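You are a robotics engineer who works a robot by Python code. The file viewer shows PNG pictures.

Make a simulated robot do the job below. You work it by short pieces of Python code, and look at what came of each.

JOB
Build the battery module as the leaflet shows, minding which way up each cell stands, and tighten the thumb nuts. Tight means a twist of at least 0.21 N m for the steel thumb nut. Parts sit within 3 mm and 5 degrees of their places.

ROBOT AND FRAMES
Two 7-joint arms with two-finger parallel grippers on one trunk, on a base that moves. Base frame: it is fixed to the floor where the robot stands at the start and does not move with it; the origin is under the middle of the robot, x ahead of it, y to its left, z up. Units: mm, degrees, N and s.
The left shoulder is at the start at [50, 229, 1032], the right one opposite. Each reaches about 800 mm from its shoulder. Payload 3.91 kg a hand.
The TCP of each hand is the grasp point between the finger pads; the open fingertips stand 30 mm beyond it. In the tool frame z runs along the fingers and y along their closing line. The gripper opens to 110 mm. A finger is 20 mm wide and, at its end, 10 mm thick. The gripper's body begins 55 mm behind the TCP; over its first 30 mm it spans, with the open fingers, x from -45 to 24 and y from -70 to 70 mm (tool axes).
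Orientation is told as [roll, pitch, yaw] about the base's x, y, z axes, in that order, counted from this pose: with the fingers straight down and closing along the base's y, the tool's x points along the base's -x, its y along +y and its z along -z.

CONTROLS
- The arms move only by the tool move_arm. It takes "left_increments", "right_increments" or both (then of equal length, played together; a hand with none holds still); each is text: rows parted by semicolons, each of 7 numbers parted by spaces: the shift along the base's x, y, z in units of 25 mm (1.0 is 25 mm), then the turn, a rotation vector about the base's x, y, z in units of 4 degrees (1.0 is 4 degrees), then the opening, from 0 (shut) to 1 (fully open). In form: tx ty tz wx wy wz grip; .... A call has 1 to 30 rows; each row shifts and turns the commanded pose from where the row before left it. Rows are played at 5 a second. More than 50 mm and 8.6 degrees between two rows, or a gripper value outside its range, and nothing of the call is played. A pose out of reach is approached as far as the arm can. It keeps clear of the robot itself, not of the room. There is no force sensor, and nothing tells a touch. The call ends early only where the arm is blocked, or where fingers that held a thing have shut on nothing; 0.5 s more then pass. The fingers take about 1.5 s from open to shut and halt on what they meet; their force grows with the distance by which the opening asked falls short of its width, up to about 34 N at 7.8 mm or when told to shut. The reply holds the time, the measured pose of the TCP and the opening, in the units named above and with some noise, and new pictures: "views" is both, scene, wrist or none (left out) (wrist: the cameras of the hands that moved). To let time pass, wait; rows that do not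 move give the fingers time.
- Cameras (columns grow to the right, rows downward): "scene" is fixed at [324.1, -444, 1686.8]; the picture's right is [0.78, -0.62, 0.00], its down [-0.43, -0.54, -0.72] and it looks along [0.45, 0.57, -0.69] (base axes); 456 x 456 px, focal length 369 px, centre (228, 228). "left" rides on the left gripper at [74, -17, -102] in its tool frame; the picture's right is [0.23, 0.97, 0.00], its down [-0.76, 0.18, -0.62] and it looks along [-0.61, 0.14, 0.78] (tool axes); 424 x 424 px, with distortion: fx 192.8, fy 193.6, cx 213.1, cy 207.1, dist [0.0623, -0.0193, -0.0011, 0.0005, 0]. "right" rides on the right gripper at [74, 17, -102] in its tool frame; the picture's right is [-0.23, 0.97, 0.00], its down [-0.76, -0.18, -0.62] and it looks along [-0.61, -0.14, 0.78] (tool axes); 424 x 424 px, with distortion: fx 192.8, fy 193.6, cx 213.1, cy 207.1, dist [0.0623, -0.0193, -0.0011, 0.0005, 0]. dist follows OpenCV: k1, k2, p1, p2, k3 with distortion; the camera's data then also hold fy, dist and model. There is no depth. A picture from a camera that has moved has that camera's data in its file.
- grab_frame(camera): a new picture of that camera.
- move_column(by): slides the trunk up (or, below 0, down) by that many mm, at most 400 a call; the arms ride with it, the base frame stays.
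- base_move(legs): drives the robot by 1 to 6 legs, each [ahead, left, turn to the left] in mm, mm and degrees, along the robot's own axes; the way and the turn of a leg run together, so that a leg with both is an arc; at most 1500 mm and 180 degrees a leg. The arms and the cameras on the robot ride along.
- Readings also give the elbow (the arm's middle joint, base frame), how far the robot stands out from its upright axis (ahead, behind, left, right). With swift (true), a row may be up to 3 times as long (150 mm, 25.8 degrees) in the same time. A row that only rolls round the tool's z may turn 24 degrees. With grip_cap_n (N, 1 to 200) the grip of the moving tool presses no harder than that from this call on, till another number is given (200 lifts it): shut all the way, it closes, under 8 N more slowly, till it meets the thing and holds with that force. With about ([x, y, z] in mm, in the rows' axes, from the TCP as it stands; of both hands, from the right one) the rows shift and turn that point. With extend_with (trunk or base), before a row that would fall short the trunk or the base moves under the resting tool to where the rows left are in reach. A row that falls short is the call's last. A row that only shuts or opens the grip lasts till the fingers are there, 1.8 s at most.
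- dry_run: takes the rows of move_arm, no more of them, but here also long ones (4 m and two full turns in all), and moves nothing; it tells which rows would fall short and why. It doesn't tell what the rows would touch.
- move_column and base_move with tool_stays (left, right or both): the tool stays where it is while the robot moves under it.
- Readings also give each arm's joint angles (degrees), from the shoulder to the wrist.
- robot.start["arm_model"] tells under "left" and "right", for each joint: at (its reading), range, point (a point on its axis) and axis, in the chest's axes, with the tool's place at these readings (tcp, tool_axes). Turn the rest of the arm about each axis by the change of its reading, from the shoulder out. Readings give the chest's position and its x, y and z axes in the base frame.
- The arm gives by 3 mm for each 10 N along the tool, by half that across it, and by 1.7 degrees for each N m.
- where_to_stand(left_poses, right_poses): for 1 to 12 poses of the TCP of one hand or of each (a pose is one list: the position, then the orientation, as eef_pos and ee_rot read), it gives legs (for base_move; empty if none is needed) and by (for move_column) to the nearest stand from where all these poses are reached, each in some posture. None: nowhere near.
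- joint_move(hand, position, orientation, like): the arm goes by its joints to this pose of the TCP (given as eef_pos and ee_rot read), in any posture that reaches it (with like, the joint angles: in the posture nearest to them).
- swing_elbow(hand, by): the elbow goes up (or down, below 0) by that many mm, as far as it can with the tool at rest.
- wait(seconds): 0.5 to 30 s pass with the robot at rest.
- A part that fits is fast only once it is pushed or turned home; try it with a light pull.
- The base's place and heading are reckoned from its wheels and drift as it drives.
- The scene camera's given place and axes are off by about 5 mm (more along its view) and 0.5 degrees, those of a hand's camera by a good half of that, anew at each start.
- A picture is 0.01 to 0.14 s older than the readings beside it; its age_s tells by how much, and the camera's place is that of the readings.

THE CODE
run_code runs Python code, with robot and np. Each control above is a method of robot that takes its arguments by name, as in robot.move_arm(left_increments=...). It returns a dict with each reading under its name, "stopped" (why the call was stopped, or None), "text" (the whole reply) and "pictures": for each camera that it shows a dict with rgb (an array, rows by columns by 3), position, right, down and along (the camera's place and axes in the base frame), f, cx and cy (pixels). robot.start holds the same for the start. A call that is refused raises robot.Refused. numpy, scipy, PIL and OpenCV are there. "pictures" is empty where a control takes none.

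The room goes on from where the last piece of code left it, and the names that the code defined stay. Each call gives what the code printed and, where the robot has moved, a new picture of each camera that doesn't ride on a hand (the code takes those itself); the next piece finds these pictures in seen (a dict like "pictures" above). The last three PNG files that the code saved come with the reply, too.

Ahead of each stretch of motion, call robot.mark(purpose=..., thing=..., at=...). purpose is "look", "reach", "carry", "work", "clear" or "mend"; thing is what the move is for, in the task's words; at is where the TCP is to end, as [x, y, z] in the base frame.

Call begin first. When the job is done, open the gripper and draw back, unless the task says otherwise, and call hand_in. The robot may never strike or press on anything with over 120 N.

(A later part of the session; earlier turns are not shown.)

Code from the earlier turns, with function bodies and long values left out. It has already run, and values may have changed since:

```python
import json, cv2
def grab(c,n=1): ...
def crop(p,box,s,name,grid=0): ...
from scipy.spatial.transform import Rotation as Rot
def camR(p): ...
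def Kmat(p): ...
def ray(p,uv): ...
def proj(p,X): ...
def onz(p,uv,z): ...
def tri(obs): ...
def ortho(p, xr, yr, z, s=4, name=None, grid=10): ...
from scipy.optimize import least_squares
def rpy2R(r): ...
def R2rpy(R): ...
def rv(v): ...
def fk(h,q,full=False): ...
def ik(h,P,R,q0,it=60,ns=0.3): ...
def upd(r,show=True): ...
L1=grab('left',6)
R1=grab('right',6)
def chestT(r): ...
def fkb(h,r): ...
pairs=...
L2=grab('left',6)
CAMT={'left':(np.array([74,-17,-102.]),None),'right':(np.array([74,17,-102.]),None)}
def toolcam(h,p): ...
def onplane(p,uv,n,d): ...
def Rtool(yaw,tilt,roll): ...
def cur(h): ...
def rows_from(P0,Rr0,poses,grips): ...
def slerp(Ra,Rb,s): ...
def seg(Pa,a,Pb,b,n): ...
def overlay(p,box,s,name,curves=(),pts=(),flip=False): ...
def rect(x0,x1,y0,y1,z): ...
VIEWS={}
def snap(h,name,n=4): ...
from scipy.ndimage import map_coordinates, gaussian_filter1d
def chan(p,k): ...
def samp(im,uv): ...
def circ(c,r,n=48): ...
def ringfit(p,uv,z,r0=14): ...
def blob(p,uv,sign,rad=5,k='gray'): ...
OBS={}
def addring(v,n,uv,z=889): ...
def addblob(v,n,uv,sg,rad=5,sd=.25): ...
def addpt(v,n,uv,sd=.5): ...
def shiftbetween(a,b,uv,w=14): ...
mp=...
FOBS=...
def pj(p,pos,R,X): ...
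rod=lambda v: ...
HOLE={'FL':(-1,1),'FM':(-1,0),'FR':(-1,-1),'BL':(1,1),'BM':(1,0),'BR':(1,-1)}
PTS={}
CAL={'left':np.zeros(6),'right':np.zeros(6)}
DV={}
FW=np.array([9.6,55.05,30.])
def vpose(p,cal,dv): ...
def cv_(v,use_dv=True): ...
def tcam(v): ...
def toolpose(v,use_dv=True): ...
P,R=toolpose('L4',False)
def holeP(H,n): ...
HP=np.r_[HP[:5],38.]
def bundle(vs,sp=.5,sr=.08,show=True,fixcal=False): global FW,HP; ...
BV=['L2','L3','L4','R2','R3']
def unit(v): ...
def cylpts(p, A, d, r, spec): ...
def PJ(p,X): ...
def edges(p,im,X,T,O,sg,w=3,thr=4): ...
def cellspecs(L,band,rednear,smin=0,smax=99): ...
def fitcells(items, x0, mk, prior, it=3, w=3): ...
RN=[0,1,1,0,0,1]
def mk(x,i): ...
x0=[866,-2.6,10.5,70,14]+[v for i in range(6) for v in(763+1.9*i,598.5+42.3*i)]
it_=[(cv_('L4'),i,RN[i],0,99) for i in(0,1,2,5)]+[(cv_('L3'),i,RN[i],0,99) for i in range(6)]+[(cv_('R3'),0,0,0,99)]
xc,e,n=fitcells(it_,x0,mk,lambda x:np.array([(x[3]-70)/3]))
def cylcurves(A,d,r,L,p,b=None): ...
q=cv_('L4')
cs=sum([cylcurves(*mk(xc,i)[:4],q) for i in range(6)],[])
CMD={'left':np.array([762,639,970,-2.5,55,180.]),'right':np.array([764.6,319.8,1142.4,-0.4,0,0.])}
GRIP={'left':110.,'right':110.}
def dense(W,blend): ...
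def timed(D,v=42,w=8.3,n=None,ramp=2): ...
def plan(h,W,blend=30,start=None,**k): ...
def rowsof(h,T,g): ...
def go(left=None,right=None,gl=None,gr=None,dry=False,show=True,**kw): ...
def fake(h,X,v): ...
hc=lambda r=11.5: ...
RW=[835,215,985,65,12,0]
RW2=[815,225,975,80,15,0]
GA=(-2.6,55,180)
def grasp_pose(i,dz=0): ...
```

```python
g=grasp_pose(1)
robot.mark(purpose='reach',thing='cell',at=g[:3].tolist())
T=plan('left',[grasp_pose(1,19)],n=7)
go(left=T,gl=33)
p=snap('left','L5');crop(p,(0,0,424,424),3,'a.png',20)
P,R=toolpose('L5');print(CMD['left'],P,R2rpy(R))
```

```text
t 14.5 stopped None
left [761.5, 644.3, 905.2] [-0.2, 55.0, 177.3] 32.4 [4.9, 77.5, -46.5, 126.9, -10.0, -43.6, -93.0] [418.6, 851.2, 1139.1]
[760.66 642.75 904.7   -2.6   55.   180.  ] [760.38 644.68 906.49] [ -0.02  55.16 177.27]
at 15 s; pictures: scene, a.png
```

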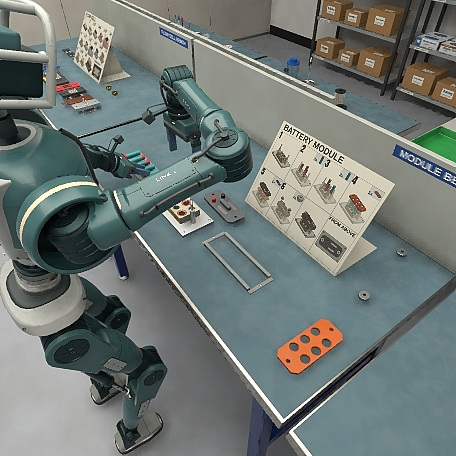

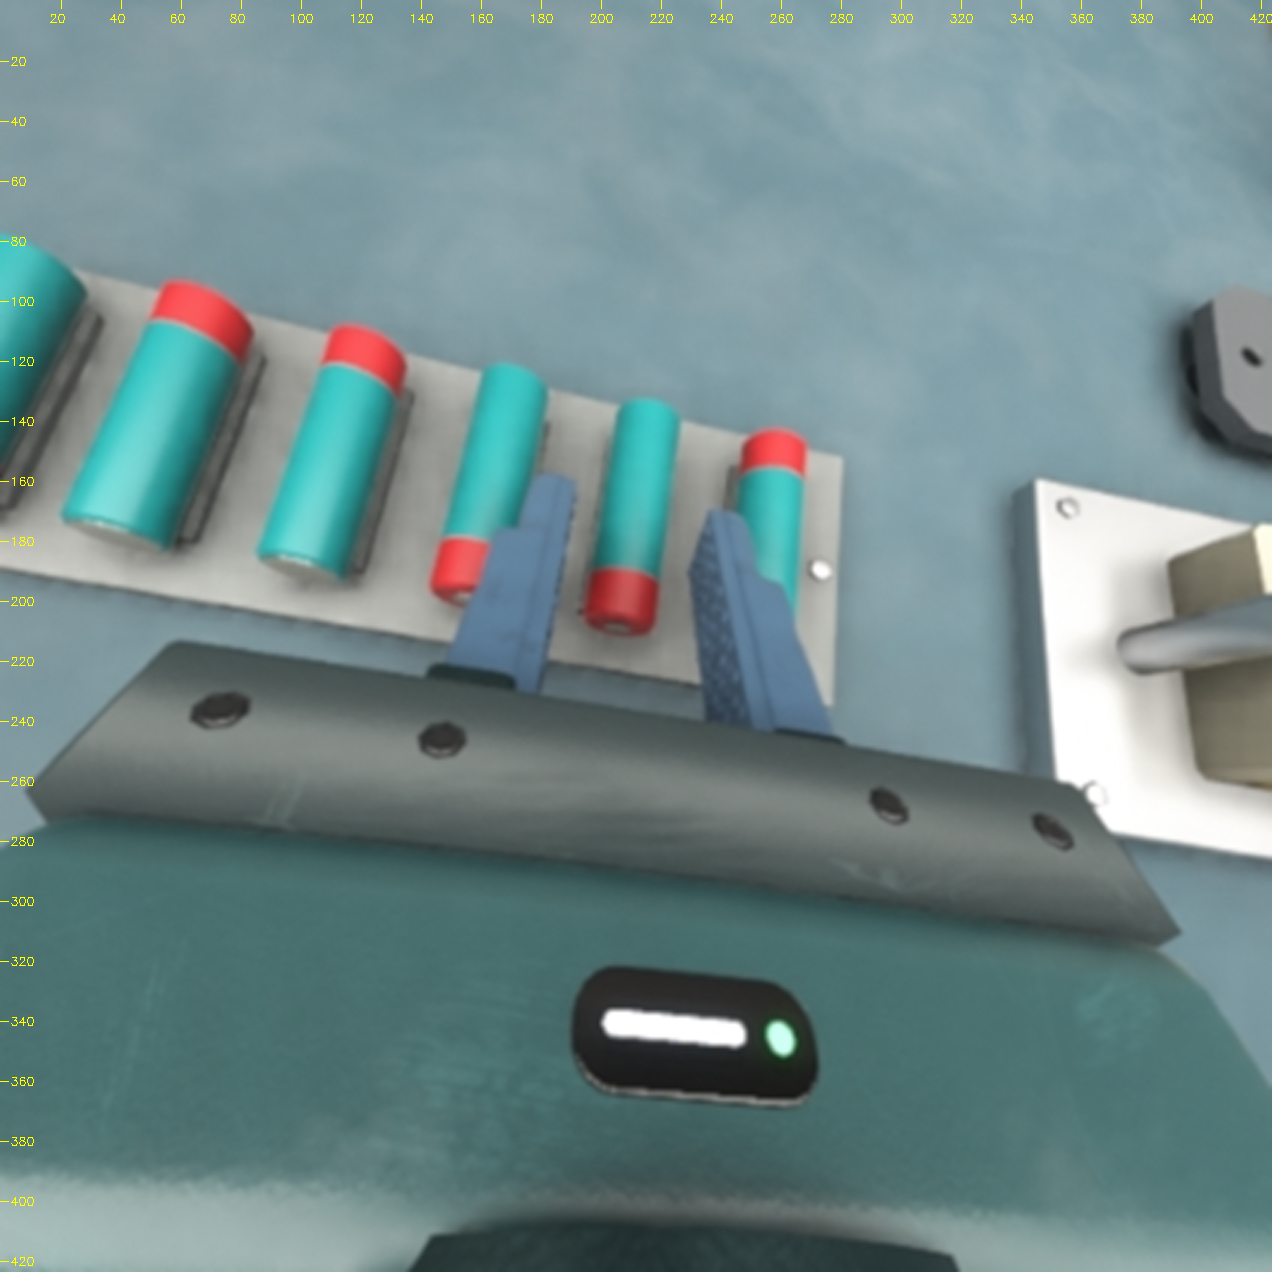

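```python
def corner(v,n,uv,sd=.4):
    g=VIEWS[v]['rgbf'][...,0].astype(np.float32)
    u=cv2.cornerSubPix(g,np.float32([[uv]]),(4,4),(-1,-1),(3,30,.01))[0,0];addpt(v,n,u,sd);return u
addblob('L5','sR',(273,189.5),1,5.5);addblob('L5','lidL',(417,118.3),-1,5.5)
print(corner('L5','tBR',(280.3,151.8)),corner('L5','bBL',(345,159)))
BV.append('L5');bundle(BV,show=2)
def chan(p,k):
    a=p['rgbf']
    if k=='red': return a[...,0]-a[...,1]
    if k=='teal': return a[...,1]-a[...,0]
    if k=='sat': return np.abs(a[...,1]-a[...,0])/(a[...,:2].sum(2)+20)*200
    if k=='orange': return a[...,0]-a[...,2]
    if k=='R': return a[...,0]
    return a.mean(2)
it_=[(cv_('L4'),i,RN[i],0,99) for i in(0,1,2,5)]+[(cv_('L3'),i,RN[i],0,99) for i in range(6)]+[(cv_('R3'),0,0,0,99)]+[(cv_('L5'),i,RN[i],0,99) for i in(1,3,4)]
xc,e,n=fitcells(it_,xc,mk,lambda x:np.array([(x[3]-70)/3]));print(xc,e,n)
P,R=toolpose('L5');print(CMD['left'],P,R2rpy(R),grasp_pose(1))
q=cv_('L5');cs=sum([cylcurves(*mk(xc,i)[:4],q) for i in range(5)],[])
overlay(q,(140,110,290,250),8,'a.png',cs);overlay(q,(0,75,145,205),8,'b.png',cs)
```

```text
[280.45 152.05] [344.7  159.44]
L2 [-0.02  0.03  0.22 -0.02 -0.01  0.  ] rms 0.09 {}
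L3 [ 0.08 -0.29 -0.03 -0.03  0.    0.04] rms 0.26 {}
L4 [-0.02  0.21 -0.23  0.    0.01  0.02] rms 0.18 {}
R2 [-0.54 -0.14 -0.11 -0.03  0.08  0.  ] rms 0.05 {}
R3 [ 0.16  0.36  0.32  0.08 -0.04 -0.03] rms 0.36 {'shL': [0.4, 1.6]}
L5 [ 0.28 -0.15 -0.16  0.03  0.01  0.  ] rms 0.19 {}
cal {'left': array([ 1.44,  0.76,  1.17, -0.14, -0.11,  0.05]), 'right': array([-0.01,  2.62, -3.52,  0.06, -0.14, -0.16])} 
HP [778.46 394.83 888.24  -2.5   35.92  37.8 ] [0.59 0.58 0.9  0.17 0.13 0.2 ] FW [ 9.44 55.03 30.15] cost 24.497220615785103 89
{'sR': [796.2, 575.9, 857.7], 'sL': [808.1, 831.6, 857.7], 'lidL': [911.7, 397.5, 866.0], 'bFL': [724.0, 502.4, 860.5], 'bBL': [842.4, 496.3, 860.5], 'postL': [781.6, 466.4, 960.0], 'shL': [782.3, 464.3, 913.4], 'redtop': [889.6, 363.0, 880.0], 'tFR': [751.3, 571.3, 855.9], 'tBR': [840.9, 567.5, 855.9], 'hBL': [818.3, 448.3, 886.9], 'hanFL': [899.9, 343.6, 880.6], 'tBL': [853.6, 836.7, 855.9]}
[867.29  -2.69   9.73  67.    12.82 764.14 600.65 766.03 642.69 768.01 684.3  770.18 726.46 772.24 768.39 773.87 809.92] 0.13504958786280177 897
[760.66 642.75 904.7   -2.6   55.   180.  ] [760.65 644.59 906.31] [ -0.07  55.15 177.23] [760.7  642.93 885.7   -2.6   55.   180.  ]
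at 15 s; pictures: a.png, b.png
```

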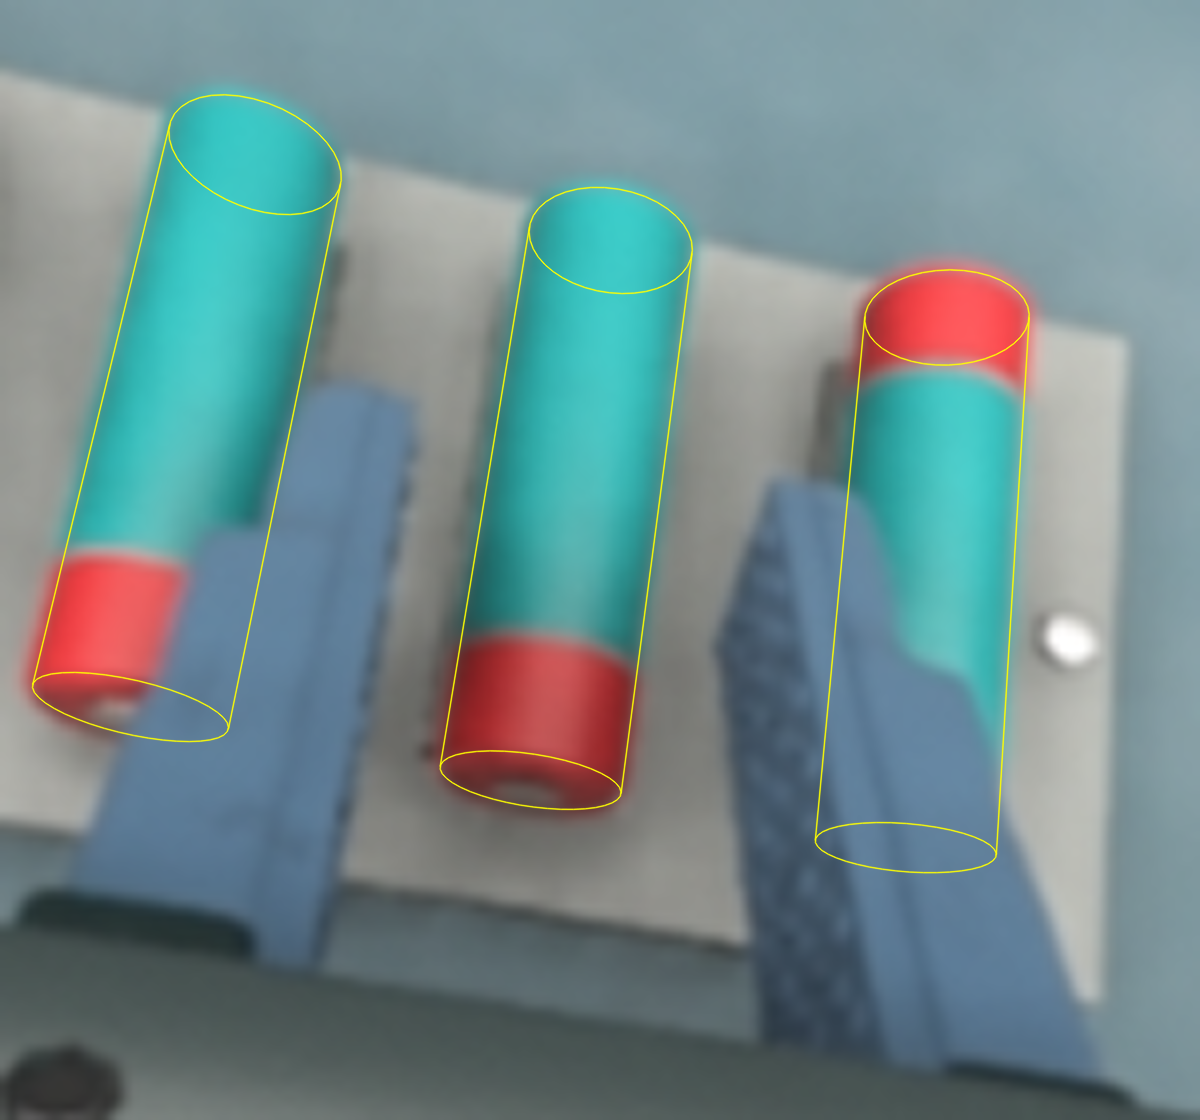

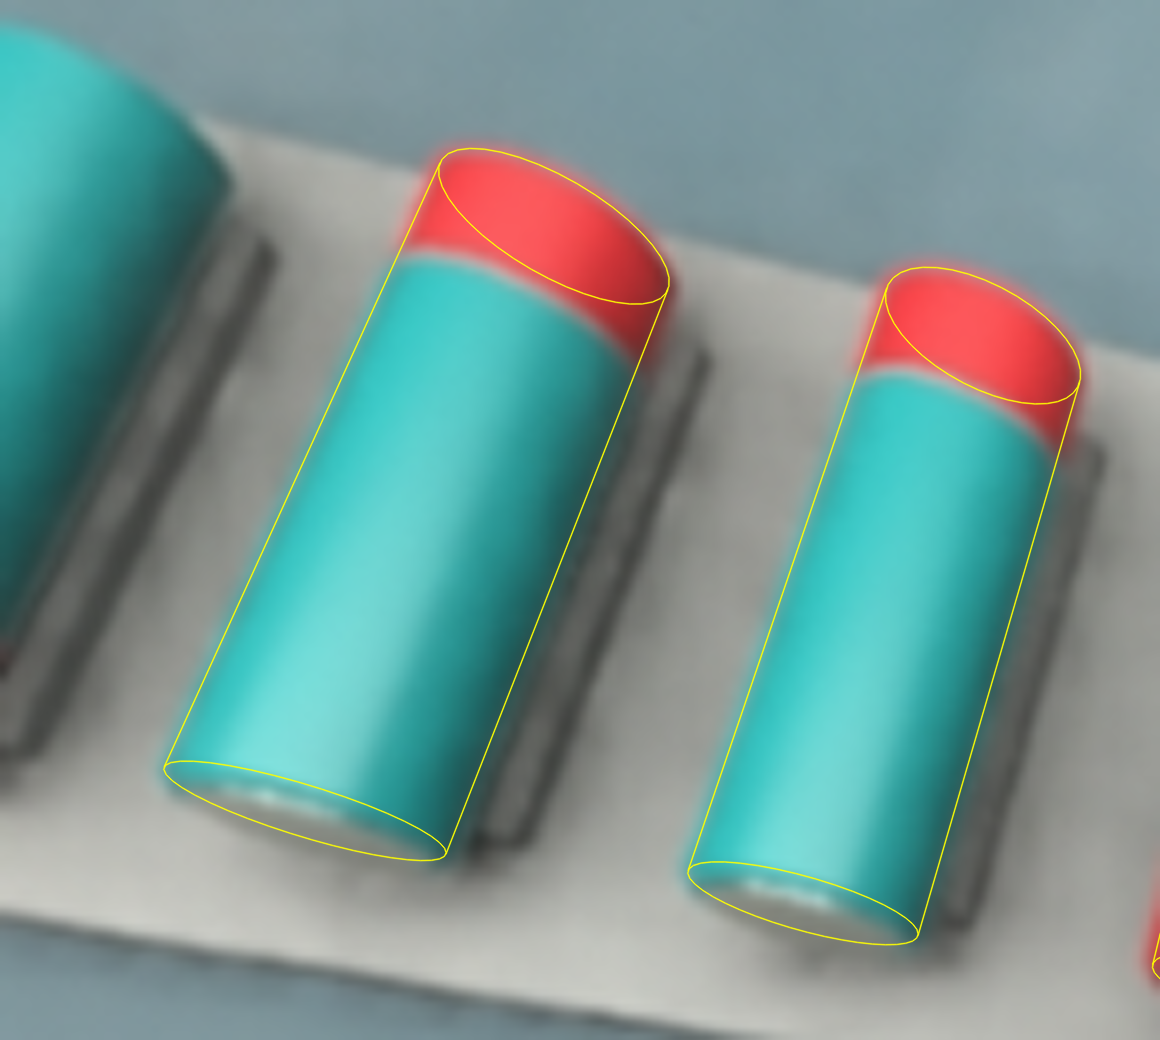

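```python
def sync(v,show=True):
    h=VIEWS[v]['hand'];P,R=toolpose(v)
    if show: print('sync',v,P-CMD[h][:3],np.degrees(Rot.from_matrix(R@Rtool(*CMD[h][3:]).T).as_rotvec()))
    CMD[h][:3]=P
sync('L5')
go(left=plan('left',[grasp_pose(1,.2)],n=3))
snap('left','L6')
go(left=[CMD['left']],gl=0)
p=snap('left','L7');crop(p,(130,100,300,250),7,'a.png',10)
for v in('L6','L7'):
    u=proj(cv_(v),PTS['sR']);addblob(v,'sR',u,1,6)
    for n in('tBR','bBL'): corner(v,n,proj(cv_(v),PTS[n]))
    BV.append(v)
bundle(BV)
for v in('L6','L7'): P,R=toolpose(v);print(P,R2rpy(R))
```

```text
sync L5 [-0.01  1.84  1.61] [ 0.03 -0.15 -0.11]
t 15.4 stopped None
left [760.9, 641.3, 885.0] [-0.1, 55.0, 177.2] 32.4 [3.7, 74.4, -47.3, 123.8, -13.7, -42.7, -92.2] [422.1, 844.7, 1127.8]
t 16.2 stopped None
left [760.8, 641.5, 885.2] [-0.2, 55.0, 177.2] 23.3 [3.7, 74.4, -47.3, 123.9, -13.7, -42.7, -92.2] [422.1, 844.7, 1127.8]
L2 [-0.07  0.01  0.21 -0.02 -0.   -0.  ] rms 0.10 {}
L3 [ 0.03 -0.31 -0.03 -0.03  0.01  0.04] rms 0.28 {}
L4 [-0.23  0.13 -0.24 -0.01  0.03  0.01] rms 0.19 {}
R2 [-0.56 -0.14 -0.12 -0.03  0.09  0.01] rms 0.05 {}
R3 [ 0.13  0.36  0.32  0.07 -0.04 -0.02] rms 0.36 {'shL': [0.4, 1.6]}
L5 [ 0.03 -0.22 -0.14  0.02  0.02 -0.01] rms 0.15 {}
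L6 [ 0.3   0.12  0.03  0.01 -0.02  0.01] rms 0.05 {}
L7 [ 0.32  0.05 -0.02  0.01 -0.01  0.01] rms 0.09 {}
cal {'left': array([ 1.46,  0.73,  1.22, -0.13, -0.12,  0.05]), 'right': array([-0.  ,  2.65, -3.48,  0.09, -0.14, -0.17])} 
HP [778.23 394.77 888.25  -2.48  35.91  37.79] [0.57 0.57 0.83 0.17 0.12 0.2 ] FW [ 9.45 55.04 30.23] cost 26.1319579670794 101
[760.01 642.26 884.41] [ -0.07  55.15 177.37]
[759.86 642.34 884.44] [ -0.17  55.15 177.33]
at 16 s; pictures: scene, a.png
```

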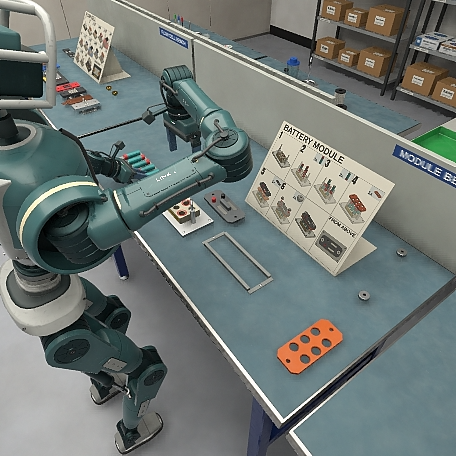

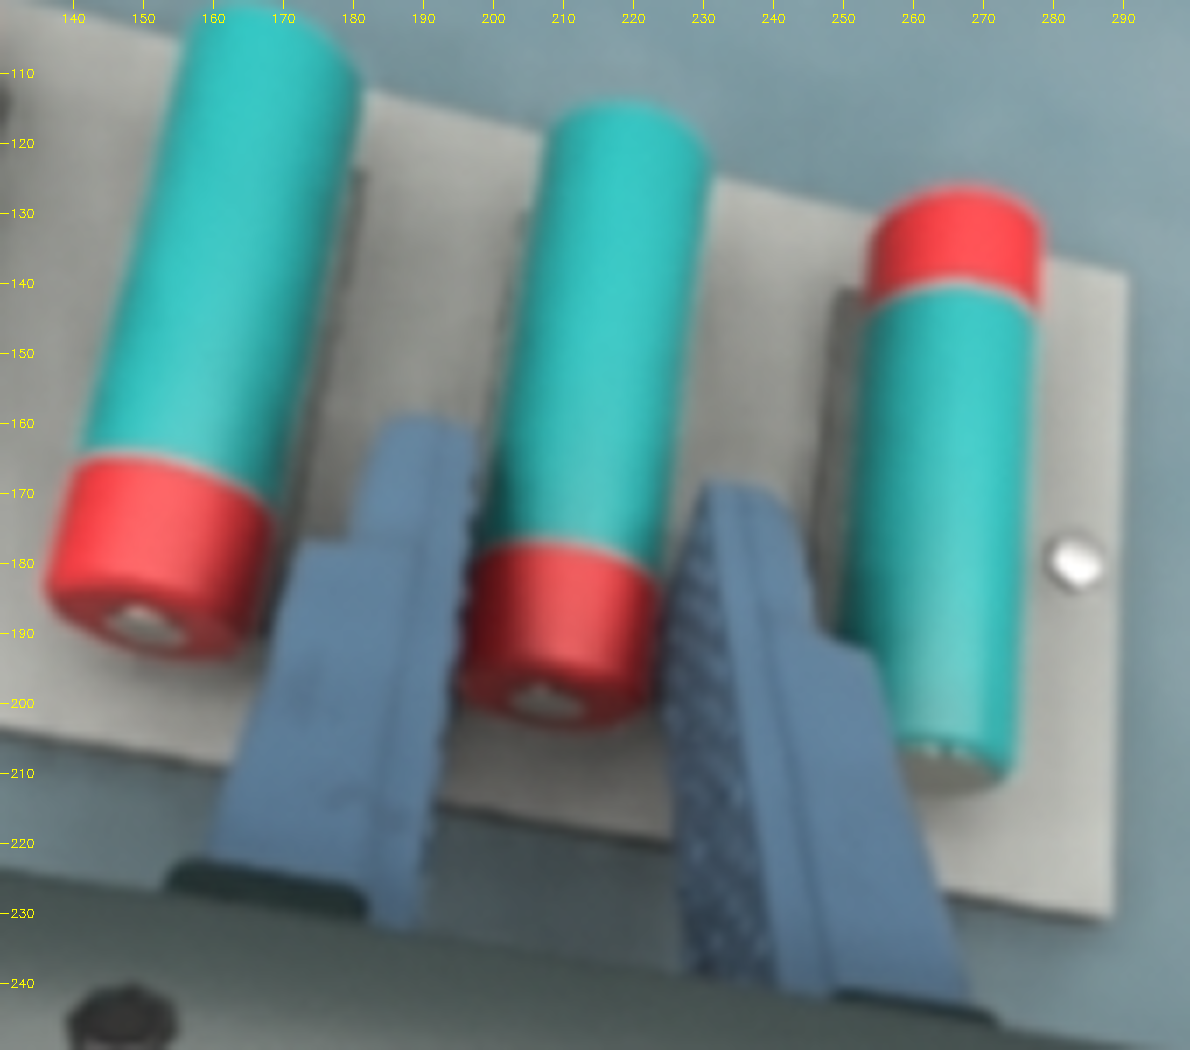

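```python
robot.mark(purpose='mend',thing='cell',at=[760.5,642.8,886.4])
sync('L7')
X=CMD['left'].copy();X2=X+[.6,.3,2.0,0,0,0]
go(left=[X,X,X2,X2],gl=27.5,show=False)
go(left=[X2],gl=0)
p=snap('left','L8');crop(p,(130,100,300,250),7,'a.png',10)
def locate(v,sp=.5,sr=.08,show=True):
    p=VIEWS[v];P=dict(PTS);P.update({n:holeP(HP,n) for n in HOLE});ns=[n for n in OBS.get(v,{}) if n in P]
    if not ns: return
    X=np.array([P[n] for n in ns]);U=np.array([OBS[v][n][0] for n in ns]);sd=np.array([OBS[v][n][1] for n in ns])[:,None]
    f=lambda d:np.r_[d/[sp,sp,sp,sr,sr,sr],((pj(p,*vpose(p,CAL[p['hand']],d),X)-U)/sd).ravel()]
    s=least_squares(f,np.zeros(6),loss='soft_l1',f_scale=2);DV[v]=s.x
    if show: print('locate',v,s.x,dict(zip(ns,np.round(s.fun[6:].reshape(-1,2)*sd,1).tolist())))
def trayobs(v):
    q=cv_(v)
    def vis(u): return 8<u[0]<415 and 8<u[1]<200+.14*u[0] and not(150<u[0]<272 and u[1]>155)
    for n in('sR','sL'):
        u=proj(q,PTS[n])
        if vis(u): addblob(v,n,u,1,6)
    for n in('tBR','bBL','tBL'):
        u=proj(q,PTS[n])
        if vis(u): corner(v,n,u)
trayobs('L8');locate('L8');P,R=toolpose('L8');print(P,R2rpy(R))
```

```text
sync L7 [-0.84 -0.6  -1.46] [ 0.09 -0.16  0.07]
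t 18.2 stopped None
left [762.2, 641.8, 886.4] [-0.1, 55.1, 177.3] 23.4 [3.9, 74.6, -47.2, 124.0, -13.2, -42.7, -92.4] [422.1, 847.6, 1128.3]
locate L8 [ 0.18 -0.52  0.42 -0.05 -0.03 -0.  ] {'sR': [0.1, -0.0], 'tBR': [0.0, 0.0], 'bBL': [-0.0, -0.1]}
[761.06 642.48 886.39] [ -0.13  55.16 177.15]
at 18 s; pictures: scene, a.png
```

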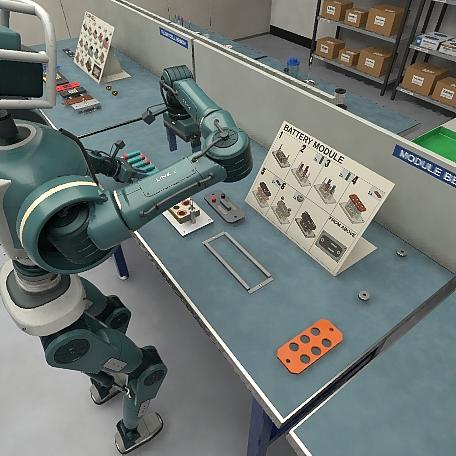

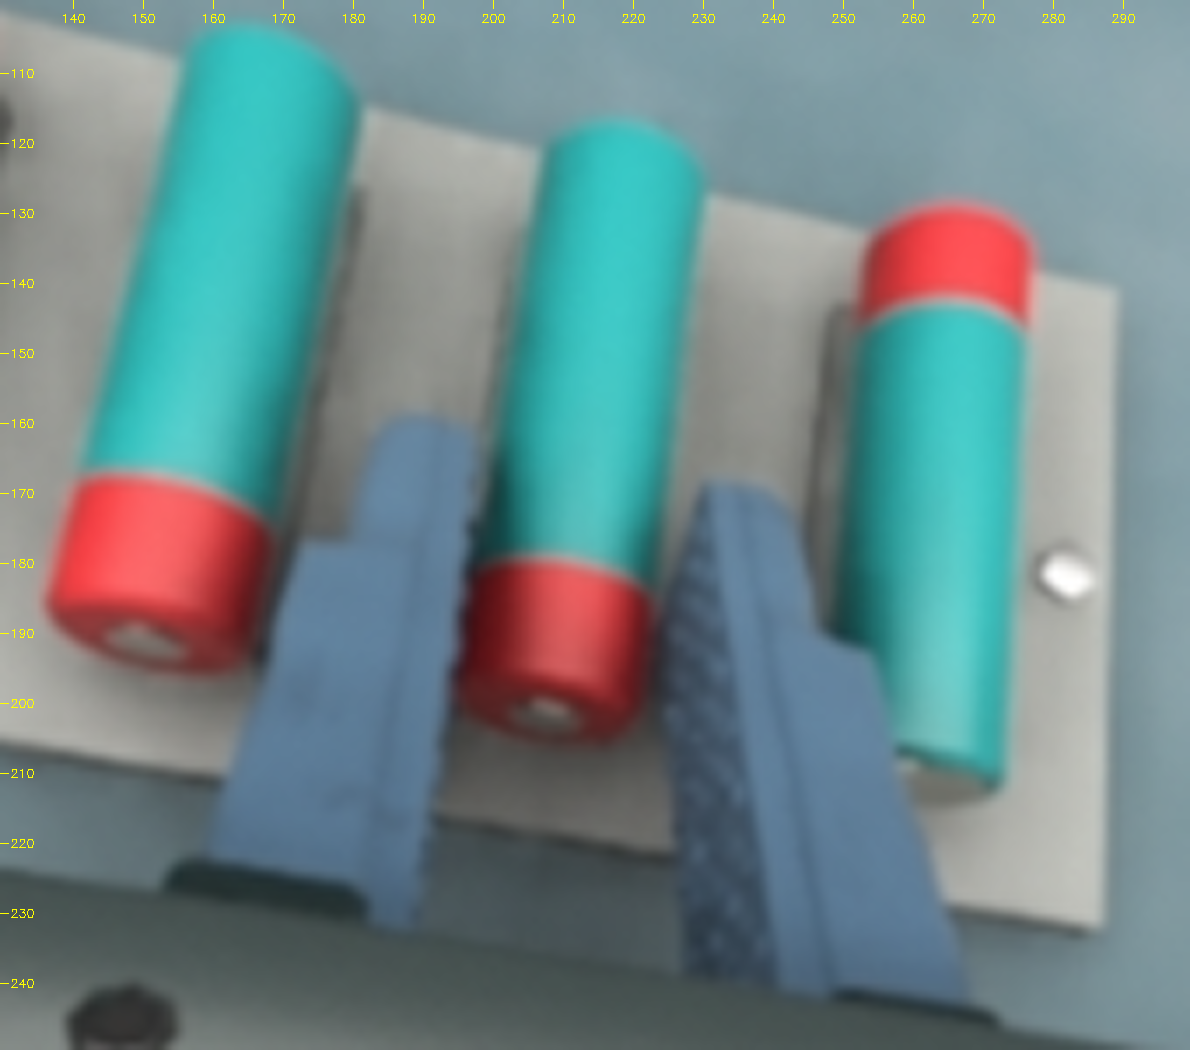

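```python
def box3(c,d,hx,y0,y1,z0,z1):
    n=np.array([-d[1],d[0],0]);o=[]
    f=lambda a,b,z:np.r_[(c+a*d+b*n)[:2],z]
    for z in(z0,z1): o.append(np.array([f(-hx,y0,z),f(hx,y0,z),f(hx,y1,z),f(-hx,y1,z),f(-hx,y0,z)]))
    return o
q=cv_('L8')
def enh(q,gam=.6):
    q=dict(q);q['rgb']=(255*(q['rgbf']/255)**gam).astype(np.uint8);return q
crop(enh(q),(0,50,135,190),9,'a.png',10)
t=tcam('L8');w=23.4/2
fc=[np.array([[9.45,s*w,-30],[9.45,s*w,30.2],[-9.45,s*w,30.2],[-9.45,s*w,-30]]) for s in(1,-1)]
overlay(enh(t),(175,150,250,225),16,'b.png',fc)
ortho(enh(q),(755,850),(660,780),855.9,11,'c.png',5)
```

```text
at 18 s; pictures: a.png, b.png, c.png
```

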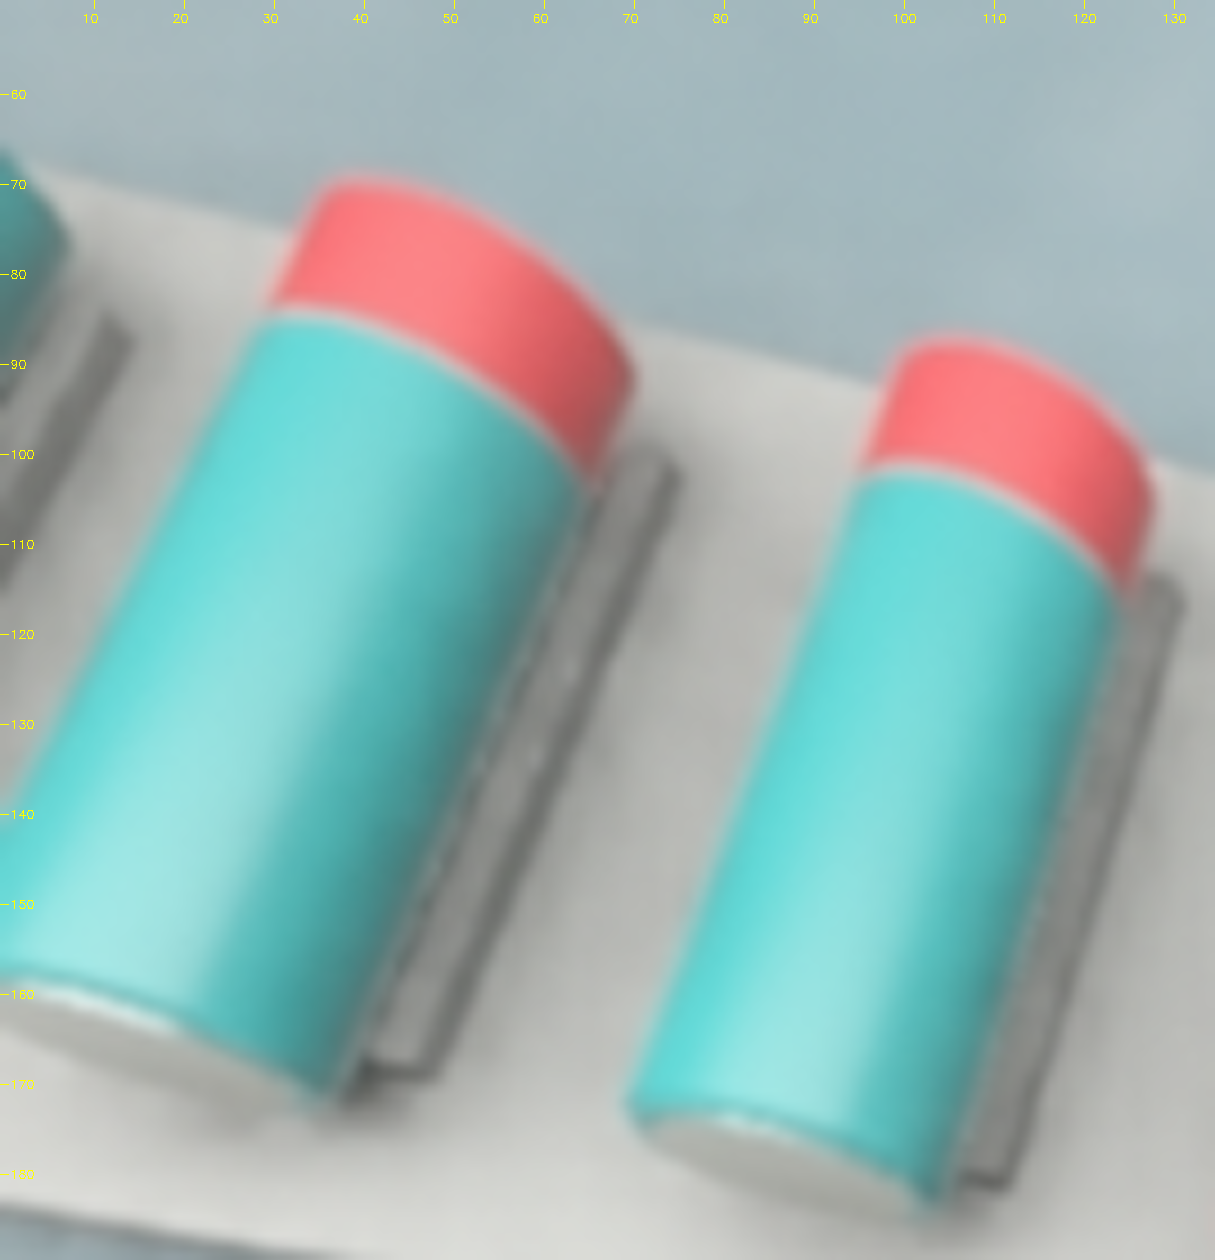

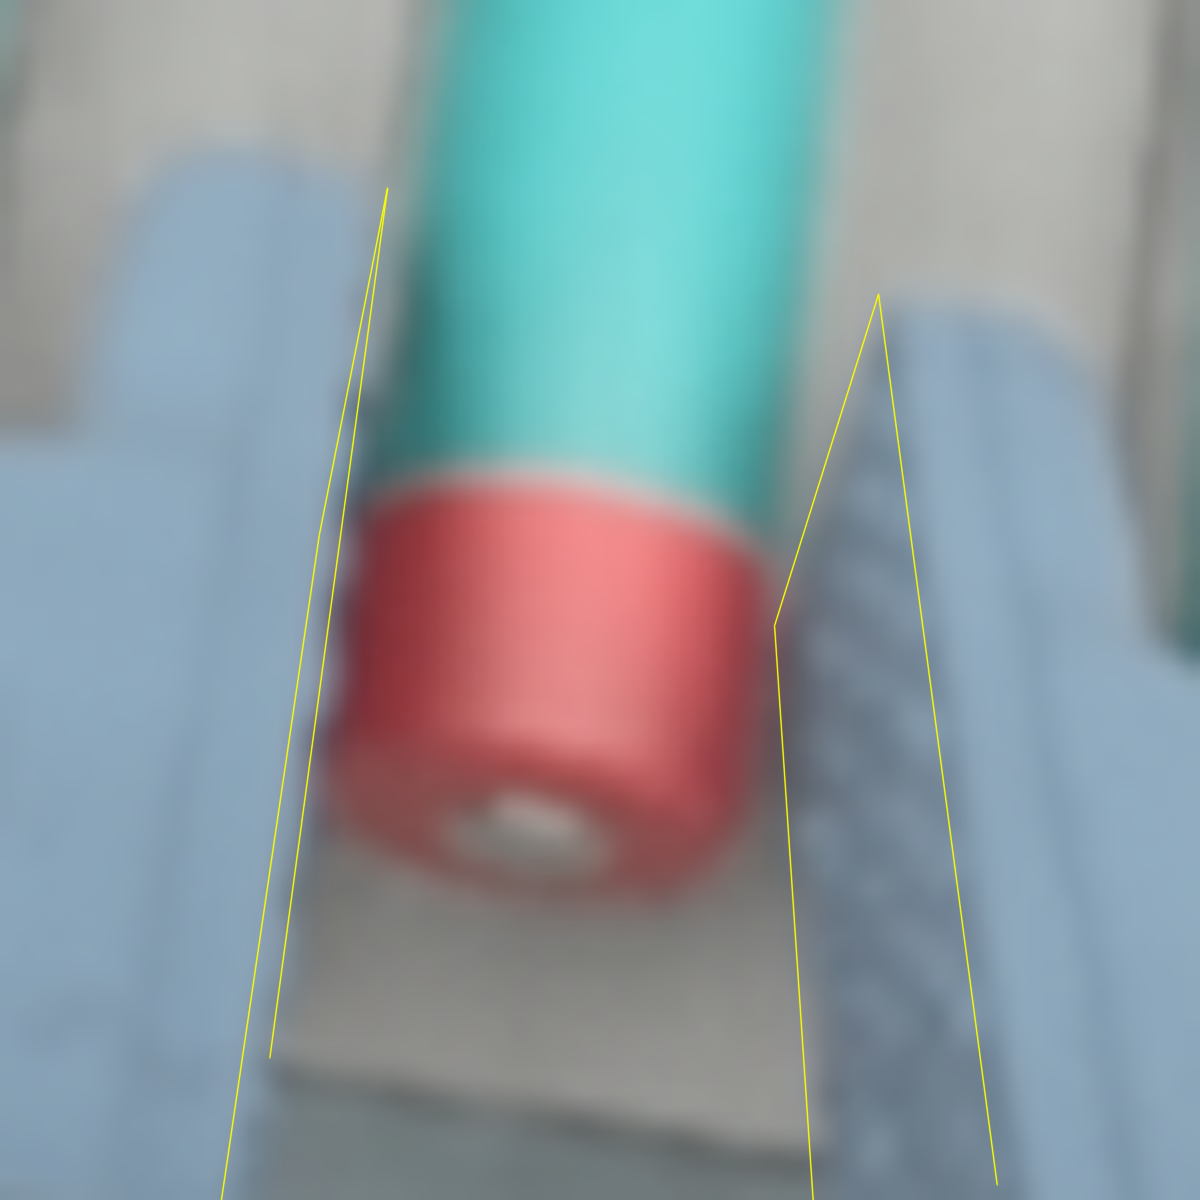

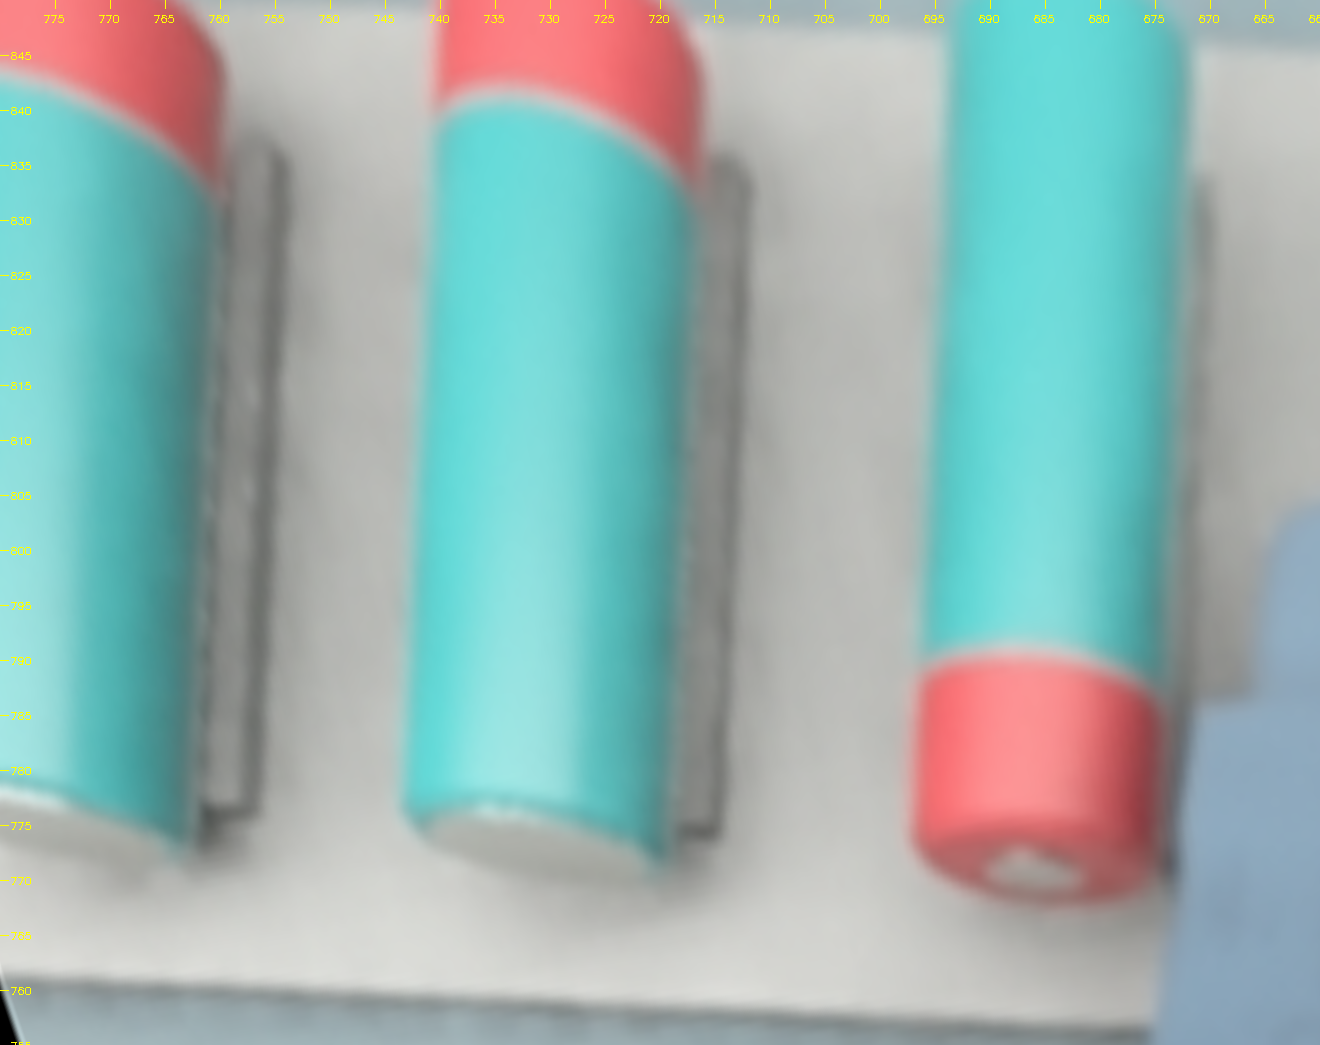

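```python
def bundle(vs,sp=.5,sr=.08,show=True):
    global HP,FW
    cnt={}
    for v in vs:
        for n in OBS[v]: cnt.setdefault(n,[]).append(v)
    names=[n for n in cnt if n not in HOLE and np.ptp([VIEWS[v]['position'] for v in cnt[n]],axis=0).max()>20]
    for n in names:
        if n not in PTS: PTS[n]=tri([(VIEWS[v],OBS[v][n][0]) for v in cnt[n]])[0]
    x0=np.r_[CAL['left'],CAL['right'],HP,FW,np.concatenate([DV.get(v,np.zeros(6)) for v in vs]),np.concatenate([PTS[n] for n in names])]
    def un(x):
        return {'left':x[:6],'right':x[6:12]},x[12:18],x[18:21],dict(zip(vs,x[21:21+6*len(vs)].reshape(-1,6))),dict(zip(names,x[21+6*len(vs):].reshape(-1,3)))
    def res(x,rep=False):
        cal,H,fw,dv,P=un(x);P=dict(P);P.update({n:holeP(H,n) for n in HOLE});er=10-fw[0]
        o=[[(er-.4)/.3,(fw[1]-55.05-er)/.2,(fw[2]-30+er)/.25]]
        for h in cal:
            o.append(cal[h]/[2,2,2,.35,.35,.35]);t,R=CAMT[h];pos=t+R@cal[h][:3];Rc_=R@rod(cal[h][3:])
            for (i,j),uv in FOBS[h]['c']: o.append((pj(L2,pos,Rc_,[i*fw[0],j*fw[1],fw[2]])[0]-uv)/.35)
            for (i,j),uv in FOBS[h]['e']:
                u=pj(L2,pos,Rc_,[[i*fw[0],j*fw[1],-12],[i*fw[0],j*fw[1],-28]]);d=u[1]-u[0];d/=np.linalg.norm(d);w=uv-u[0];o.append([(d[0]*w[1]-d[1]*w[0])/.35])
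        for v in vs:
            p=VIEWS[v];pos,R=vpose(p,cal[p['hand']],dv[v]);o.append(dv[v]/[sp,sp,sp,sr,sr,sr])
            ns=[n for n in OBS[v] if n in P]
            if not ns: continue
            e=pj(p,pos,R,np.array([P[n] for n in ns]))-np.array([OBS[v][n][0] for n in ns])
            o.append((e/np.array([OBS[v][n][1] for n in ns])[:,None]).ravel())
            if rep: print(v,dv[v],'rms %.2f'%np.sqrt((e**2).mean()),{n:np.round(a,1).tolist() for n,a in zip(ns,e) if np.abs(a).max()>2*OBS[v][n][1]})
        for a,b in(('sL','sR'),('tFR','tBR'),('tBL','tBR'),('bFL','bBL'),('bFR','bBL'),('bBR','bBL'),('lidL','lidR'),('railL','railR'),('postL','postR')):
            if a in P and b in P: o.append([(P[a][2]-P[b][2])/.1])
        return np.concatenate(o)
    s=least_squares(res,x0,loss='soft_l1',f_scale=2,max_nfev=12)
    cal,HP,FW,dv,P=un(s.x);CAL.update(cal);DV.update(dv);PTS.update(P)
    if show:
        res(s.x,True);sd=np.sqrt(np.diag(np.linalg.inv(s.jac.T@s.jac)))
        print('cal',cal,'\nHP',HP,sd[12:18],'FW',FW,'cost',s.cost,len(s.fun)-len(x0))
        if show>1: print({n:np.round(P[n],1).tolist() for n in P})
BV.remove('L7');BV.append('L8');bundle(BV)
sync('L8')
X=CMD['left'].copy();X2=X+[0,0,1.8,0,0,0]
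go(left=[X,X2,X2],gl=27.5,show=False)
go(left=[X2],gl=0)
p=snap('left','L9');crop(p,(130,100,300,250),7,'a.png',10)
trayobs('L9');locate('L9');P,R=toolpose('L9');print(P,R2rpy(R),PTS['tBR'])
```

```text
L2 [-0.13  0.1   0.2  -0.01  0.01 -0.  ] rms 0.12 {}
L3 [-0.03 -0.2  -0.04 -0.01  0.02  0.04] rms 0.27 {}
L4 [-0.11  0.19 -0.33  0.    0.03  0.02] rms 0.19 {}
R2 [-0.6  -0.15 -0.14 -0.03  0.09  0.01] rms 0.05 {}
R3 [ 0.09  0.34  0.28  0.07 -0.03 -0.02] rms 0.36 {'shL': [0.4, 1.6]}
L5 [ 0.1  -0.12 -0.23  0.03  0.02 -0.  ] rms 0.15 {}
L6 [ 0.37  0.24 -0.06  0.03 -0.01  0.02] rms 0.08 {}
L8 [ 0.25 -0.4   0.33 -0.04 -0.03  0.  ] rms 0.06 {}
cal {'left': array([ 1.44,  1.23, -0.22, -0.12, -0.11,  0.07]), 'right': array([ 0.08,  3.23, -4.96,  0.13, -0.17, -0.19])} 
HP [777.55 394.81 889.29  -2.48  35.94  37.82] [0.56 0.57 0.83 0.17 0.12 0.2 ] FW [ 9.55 55.44 29.73] cost 28.22219025239105 101
sync L8 [ 0.66 -0.01 -0.15] [ 0.08 -0.16 -0.14]
t 19.7 stopped None
left [761.2, 643.0, 888.4] [-0.1, 55.2, 177.2] 19.9 [4.0, 74.9, -47.2, 124.3, -12.9, -42.8, -92.5] [419.8, 847.1, 1126.9]
locate L9 [ 0.32 -0.58  0.07 -0.01 -0.01 -0.01] {'sR': [0.2, -0.2], 'tBR': [0.3, 0.2], 'bBL': [-0.4, 0.1]}
[760.35 643.3  889.26] [ -0.09  55.17 177.23] [840.02 567.6  856.93]
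at 20 s; pictures: scene, a.png
```

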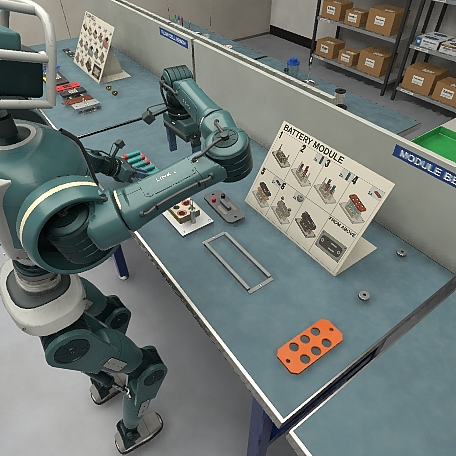

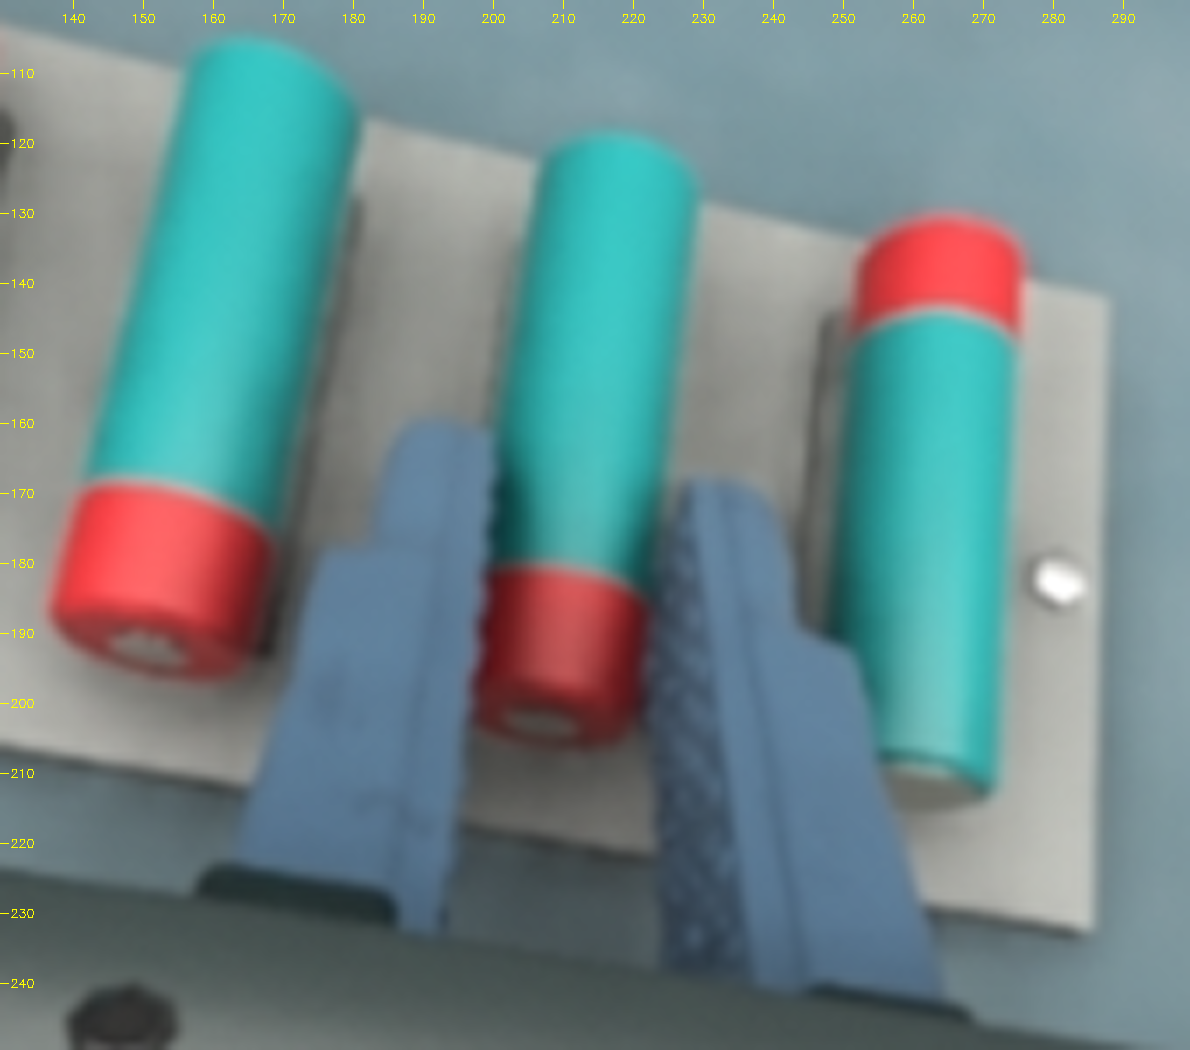

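```python
it_=[(cv_('L4'),i,RN[i],0,99) for i in(0,1,2,5)]+[(cv_('L3'),i,RN[i],0,99) for i in range(6)]+[(cv_('R3'),0,0,0,99)]+[(cv_('L5'),i,RN[i],0,99) for i in(1,3,4)]+[(cv_('L8'),i,RN[i],0,99) for i in range(5)]
xc,e,n=fitcells(it_,xc,mk,lambda x:np.array([(x[3]-70)/3]));print(xc,e,n)
sync('L9')
robot.mark(purpose='carry',thing='cell',at=[740,431,935])
go(left=plan('left',[CMD['left']+[0,0,28,0,0,0]],n=4))
p=snap('left','L10');crop(p,(130,100,300,250),7,'a.png',10)
d=np.abs(VIEWS['L10']['rgbf']-VIEWS['L9']['rgbf']);crop(np.clip(d*3,0,255).astype(np.uint8),(130,100,300,250),7,'b.png',10)
P,R=toolpose('L9');A,dd,*_=mk(xc,1);At=R.T@(A-P);dt=R.T@dd;print(At,dt)
```

```text
[867.98  -2.68   9.73  67.1   12.83 763.43 600.69 765.32 642.64 767.39 684.35 769.55 726.39 771.58 768.37 773.12 810.26] 0.17235343823819455 1206
sync L9 [-0.78  0.66  1.17] [ 0.04 -0.18 -0.1 ]
t 21.0 stopped None
left [762.0, 641.1, 916.9] [-0.1, 55.0, 177.3] 19.9 [5.8, 78.8, -46.1, 128.5, -8.0, -44.3, -93.7] [420.4, 853.0, 1149.0]
[-14.61   0.44  16.26] [ 0.57 -0.    0.82]
at 21 s; pictures: scene, a.png, b.png
```

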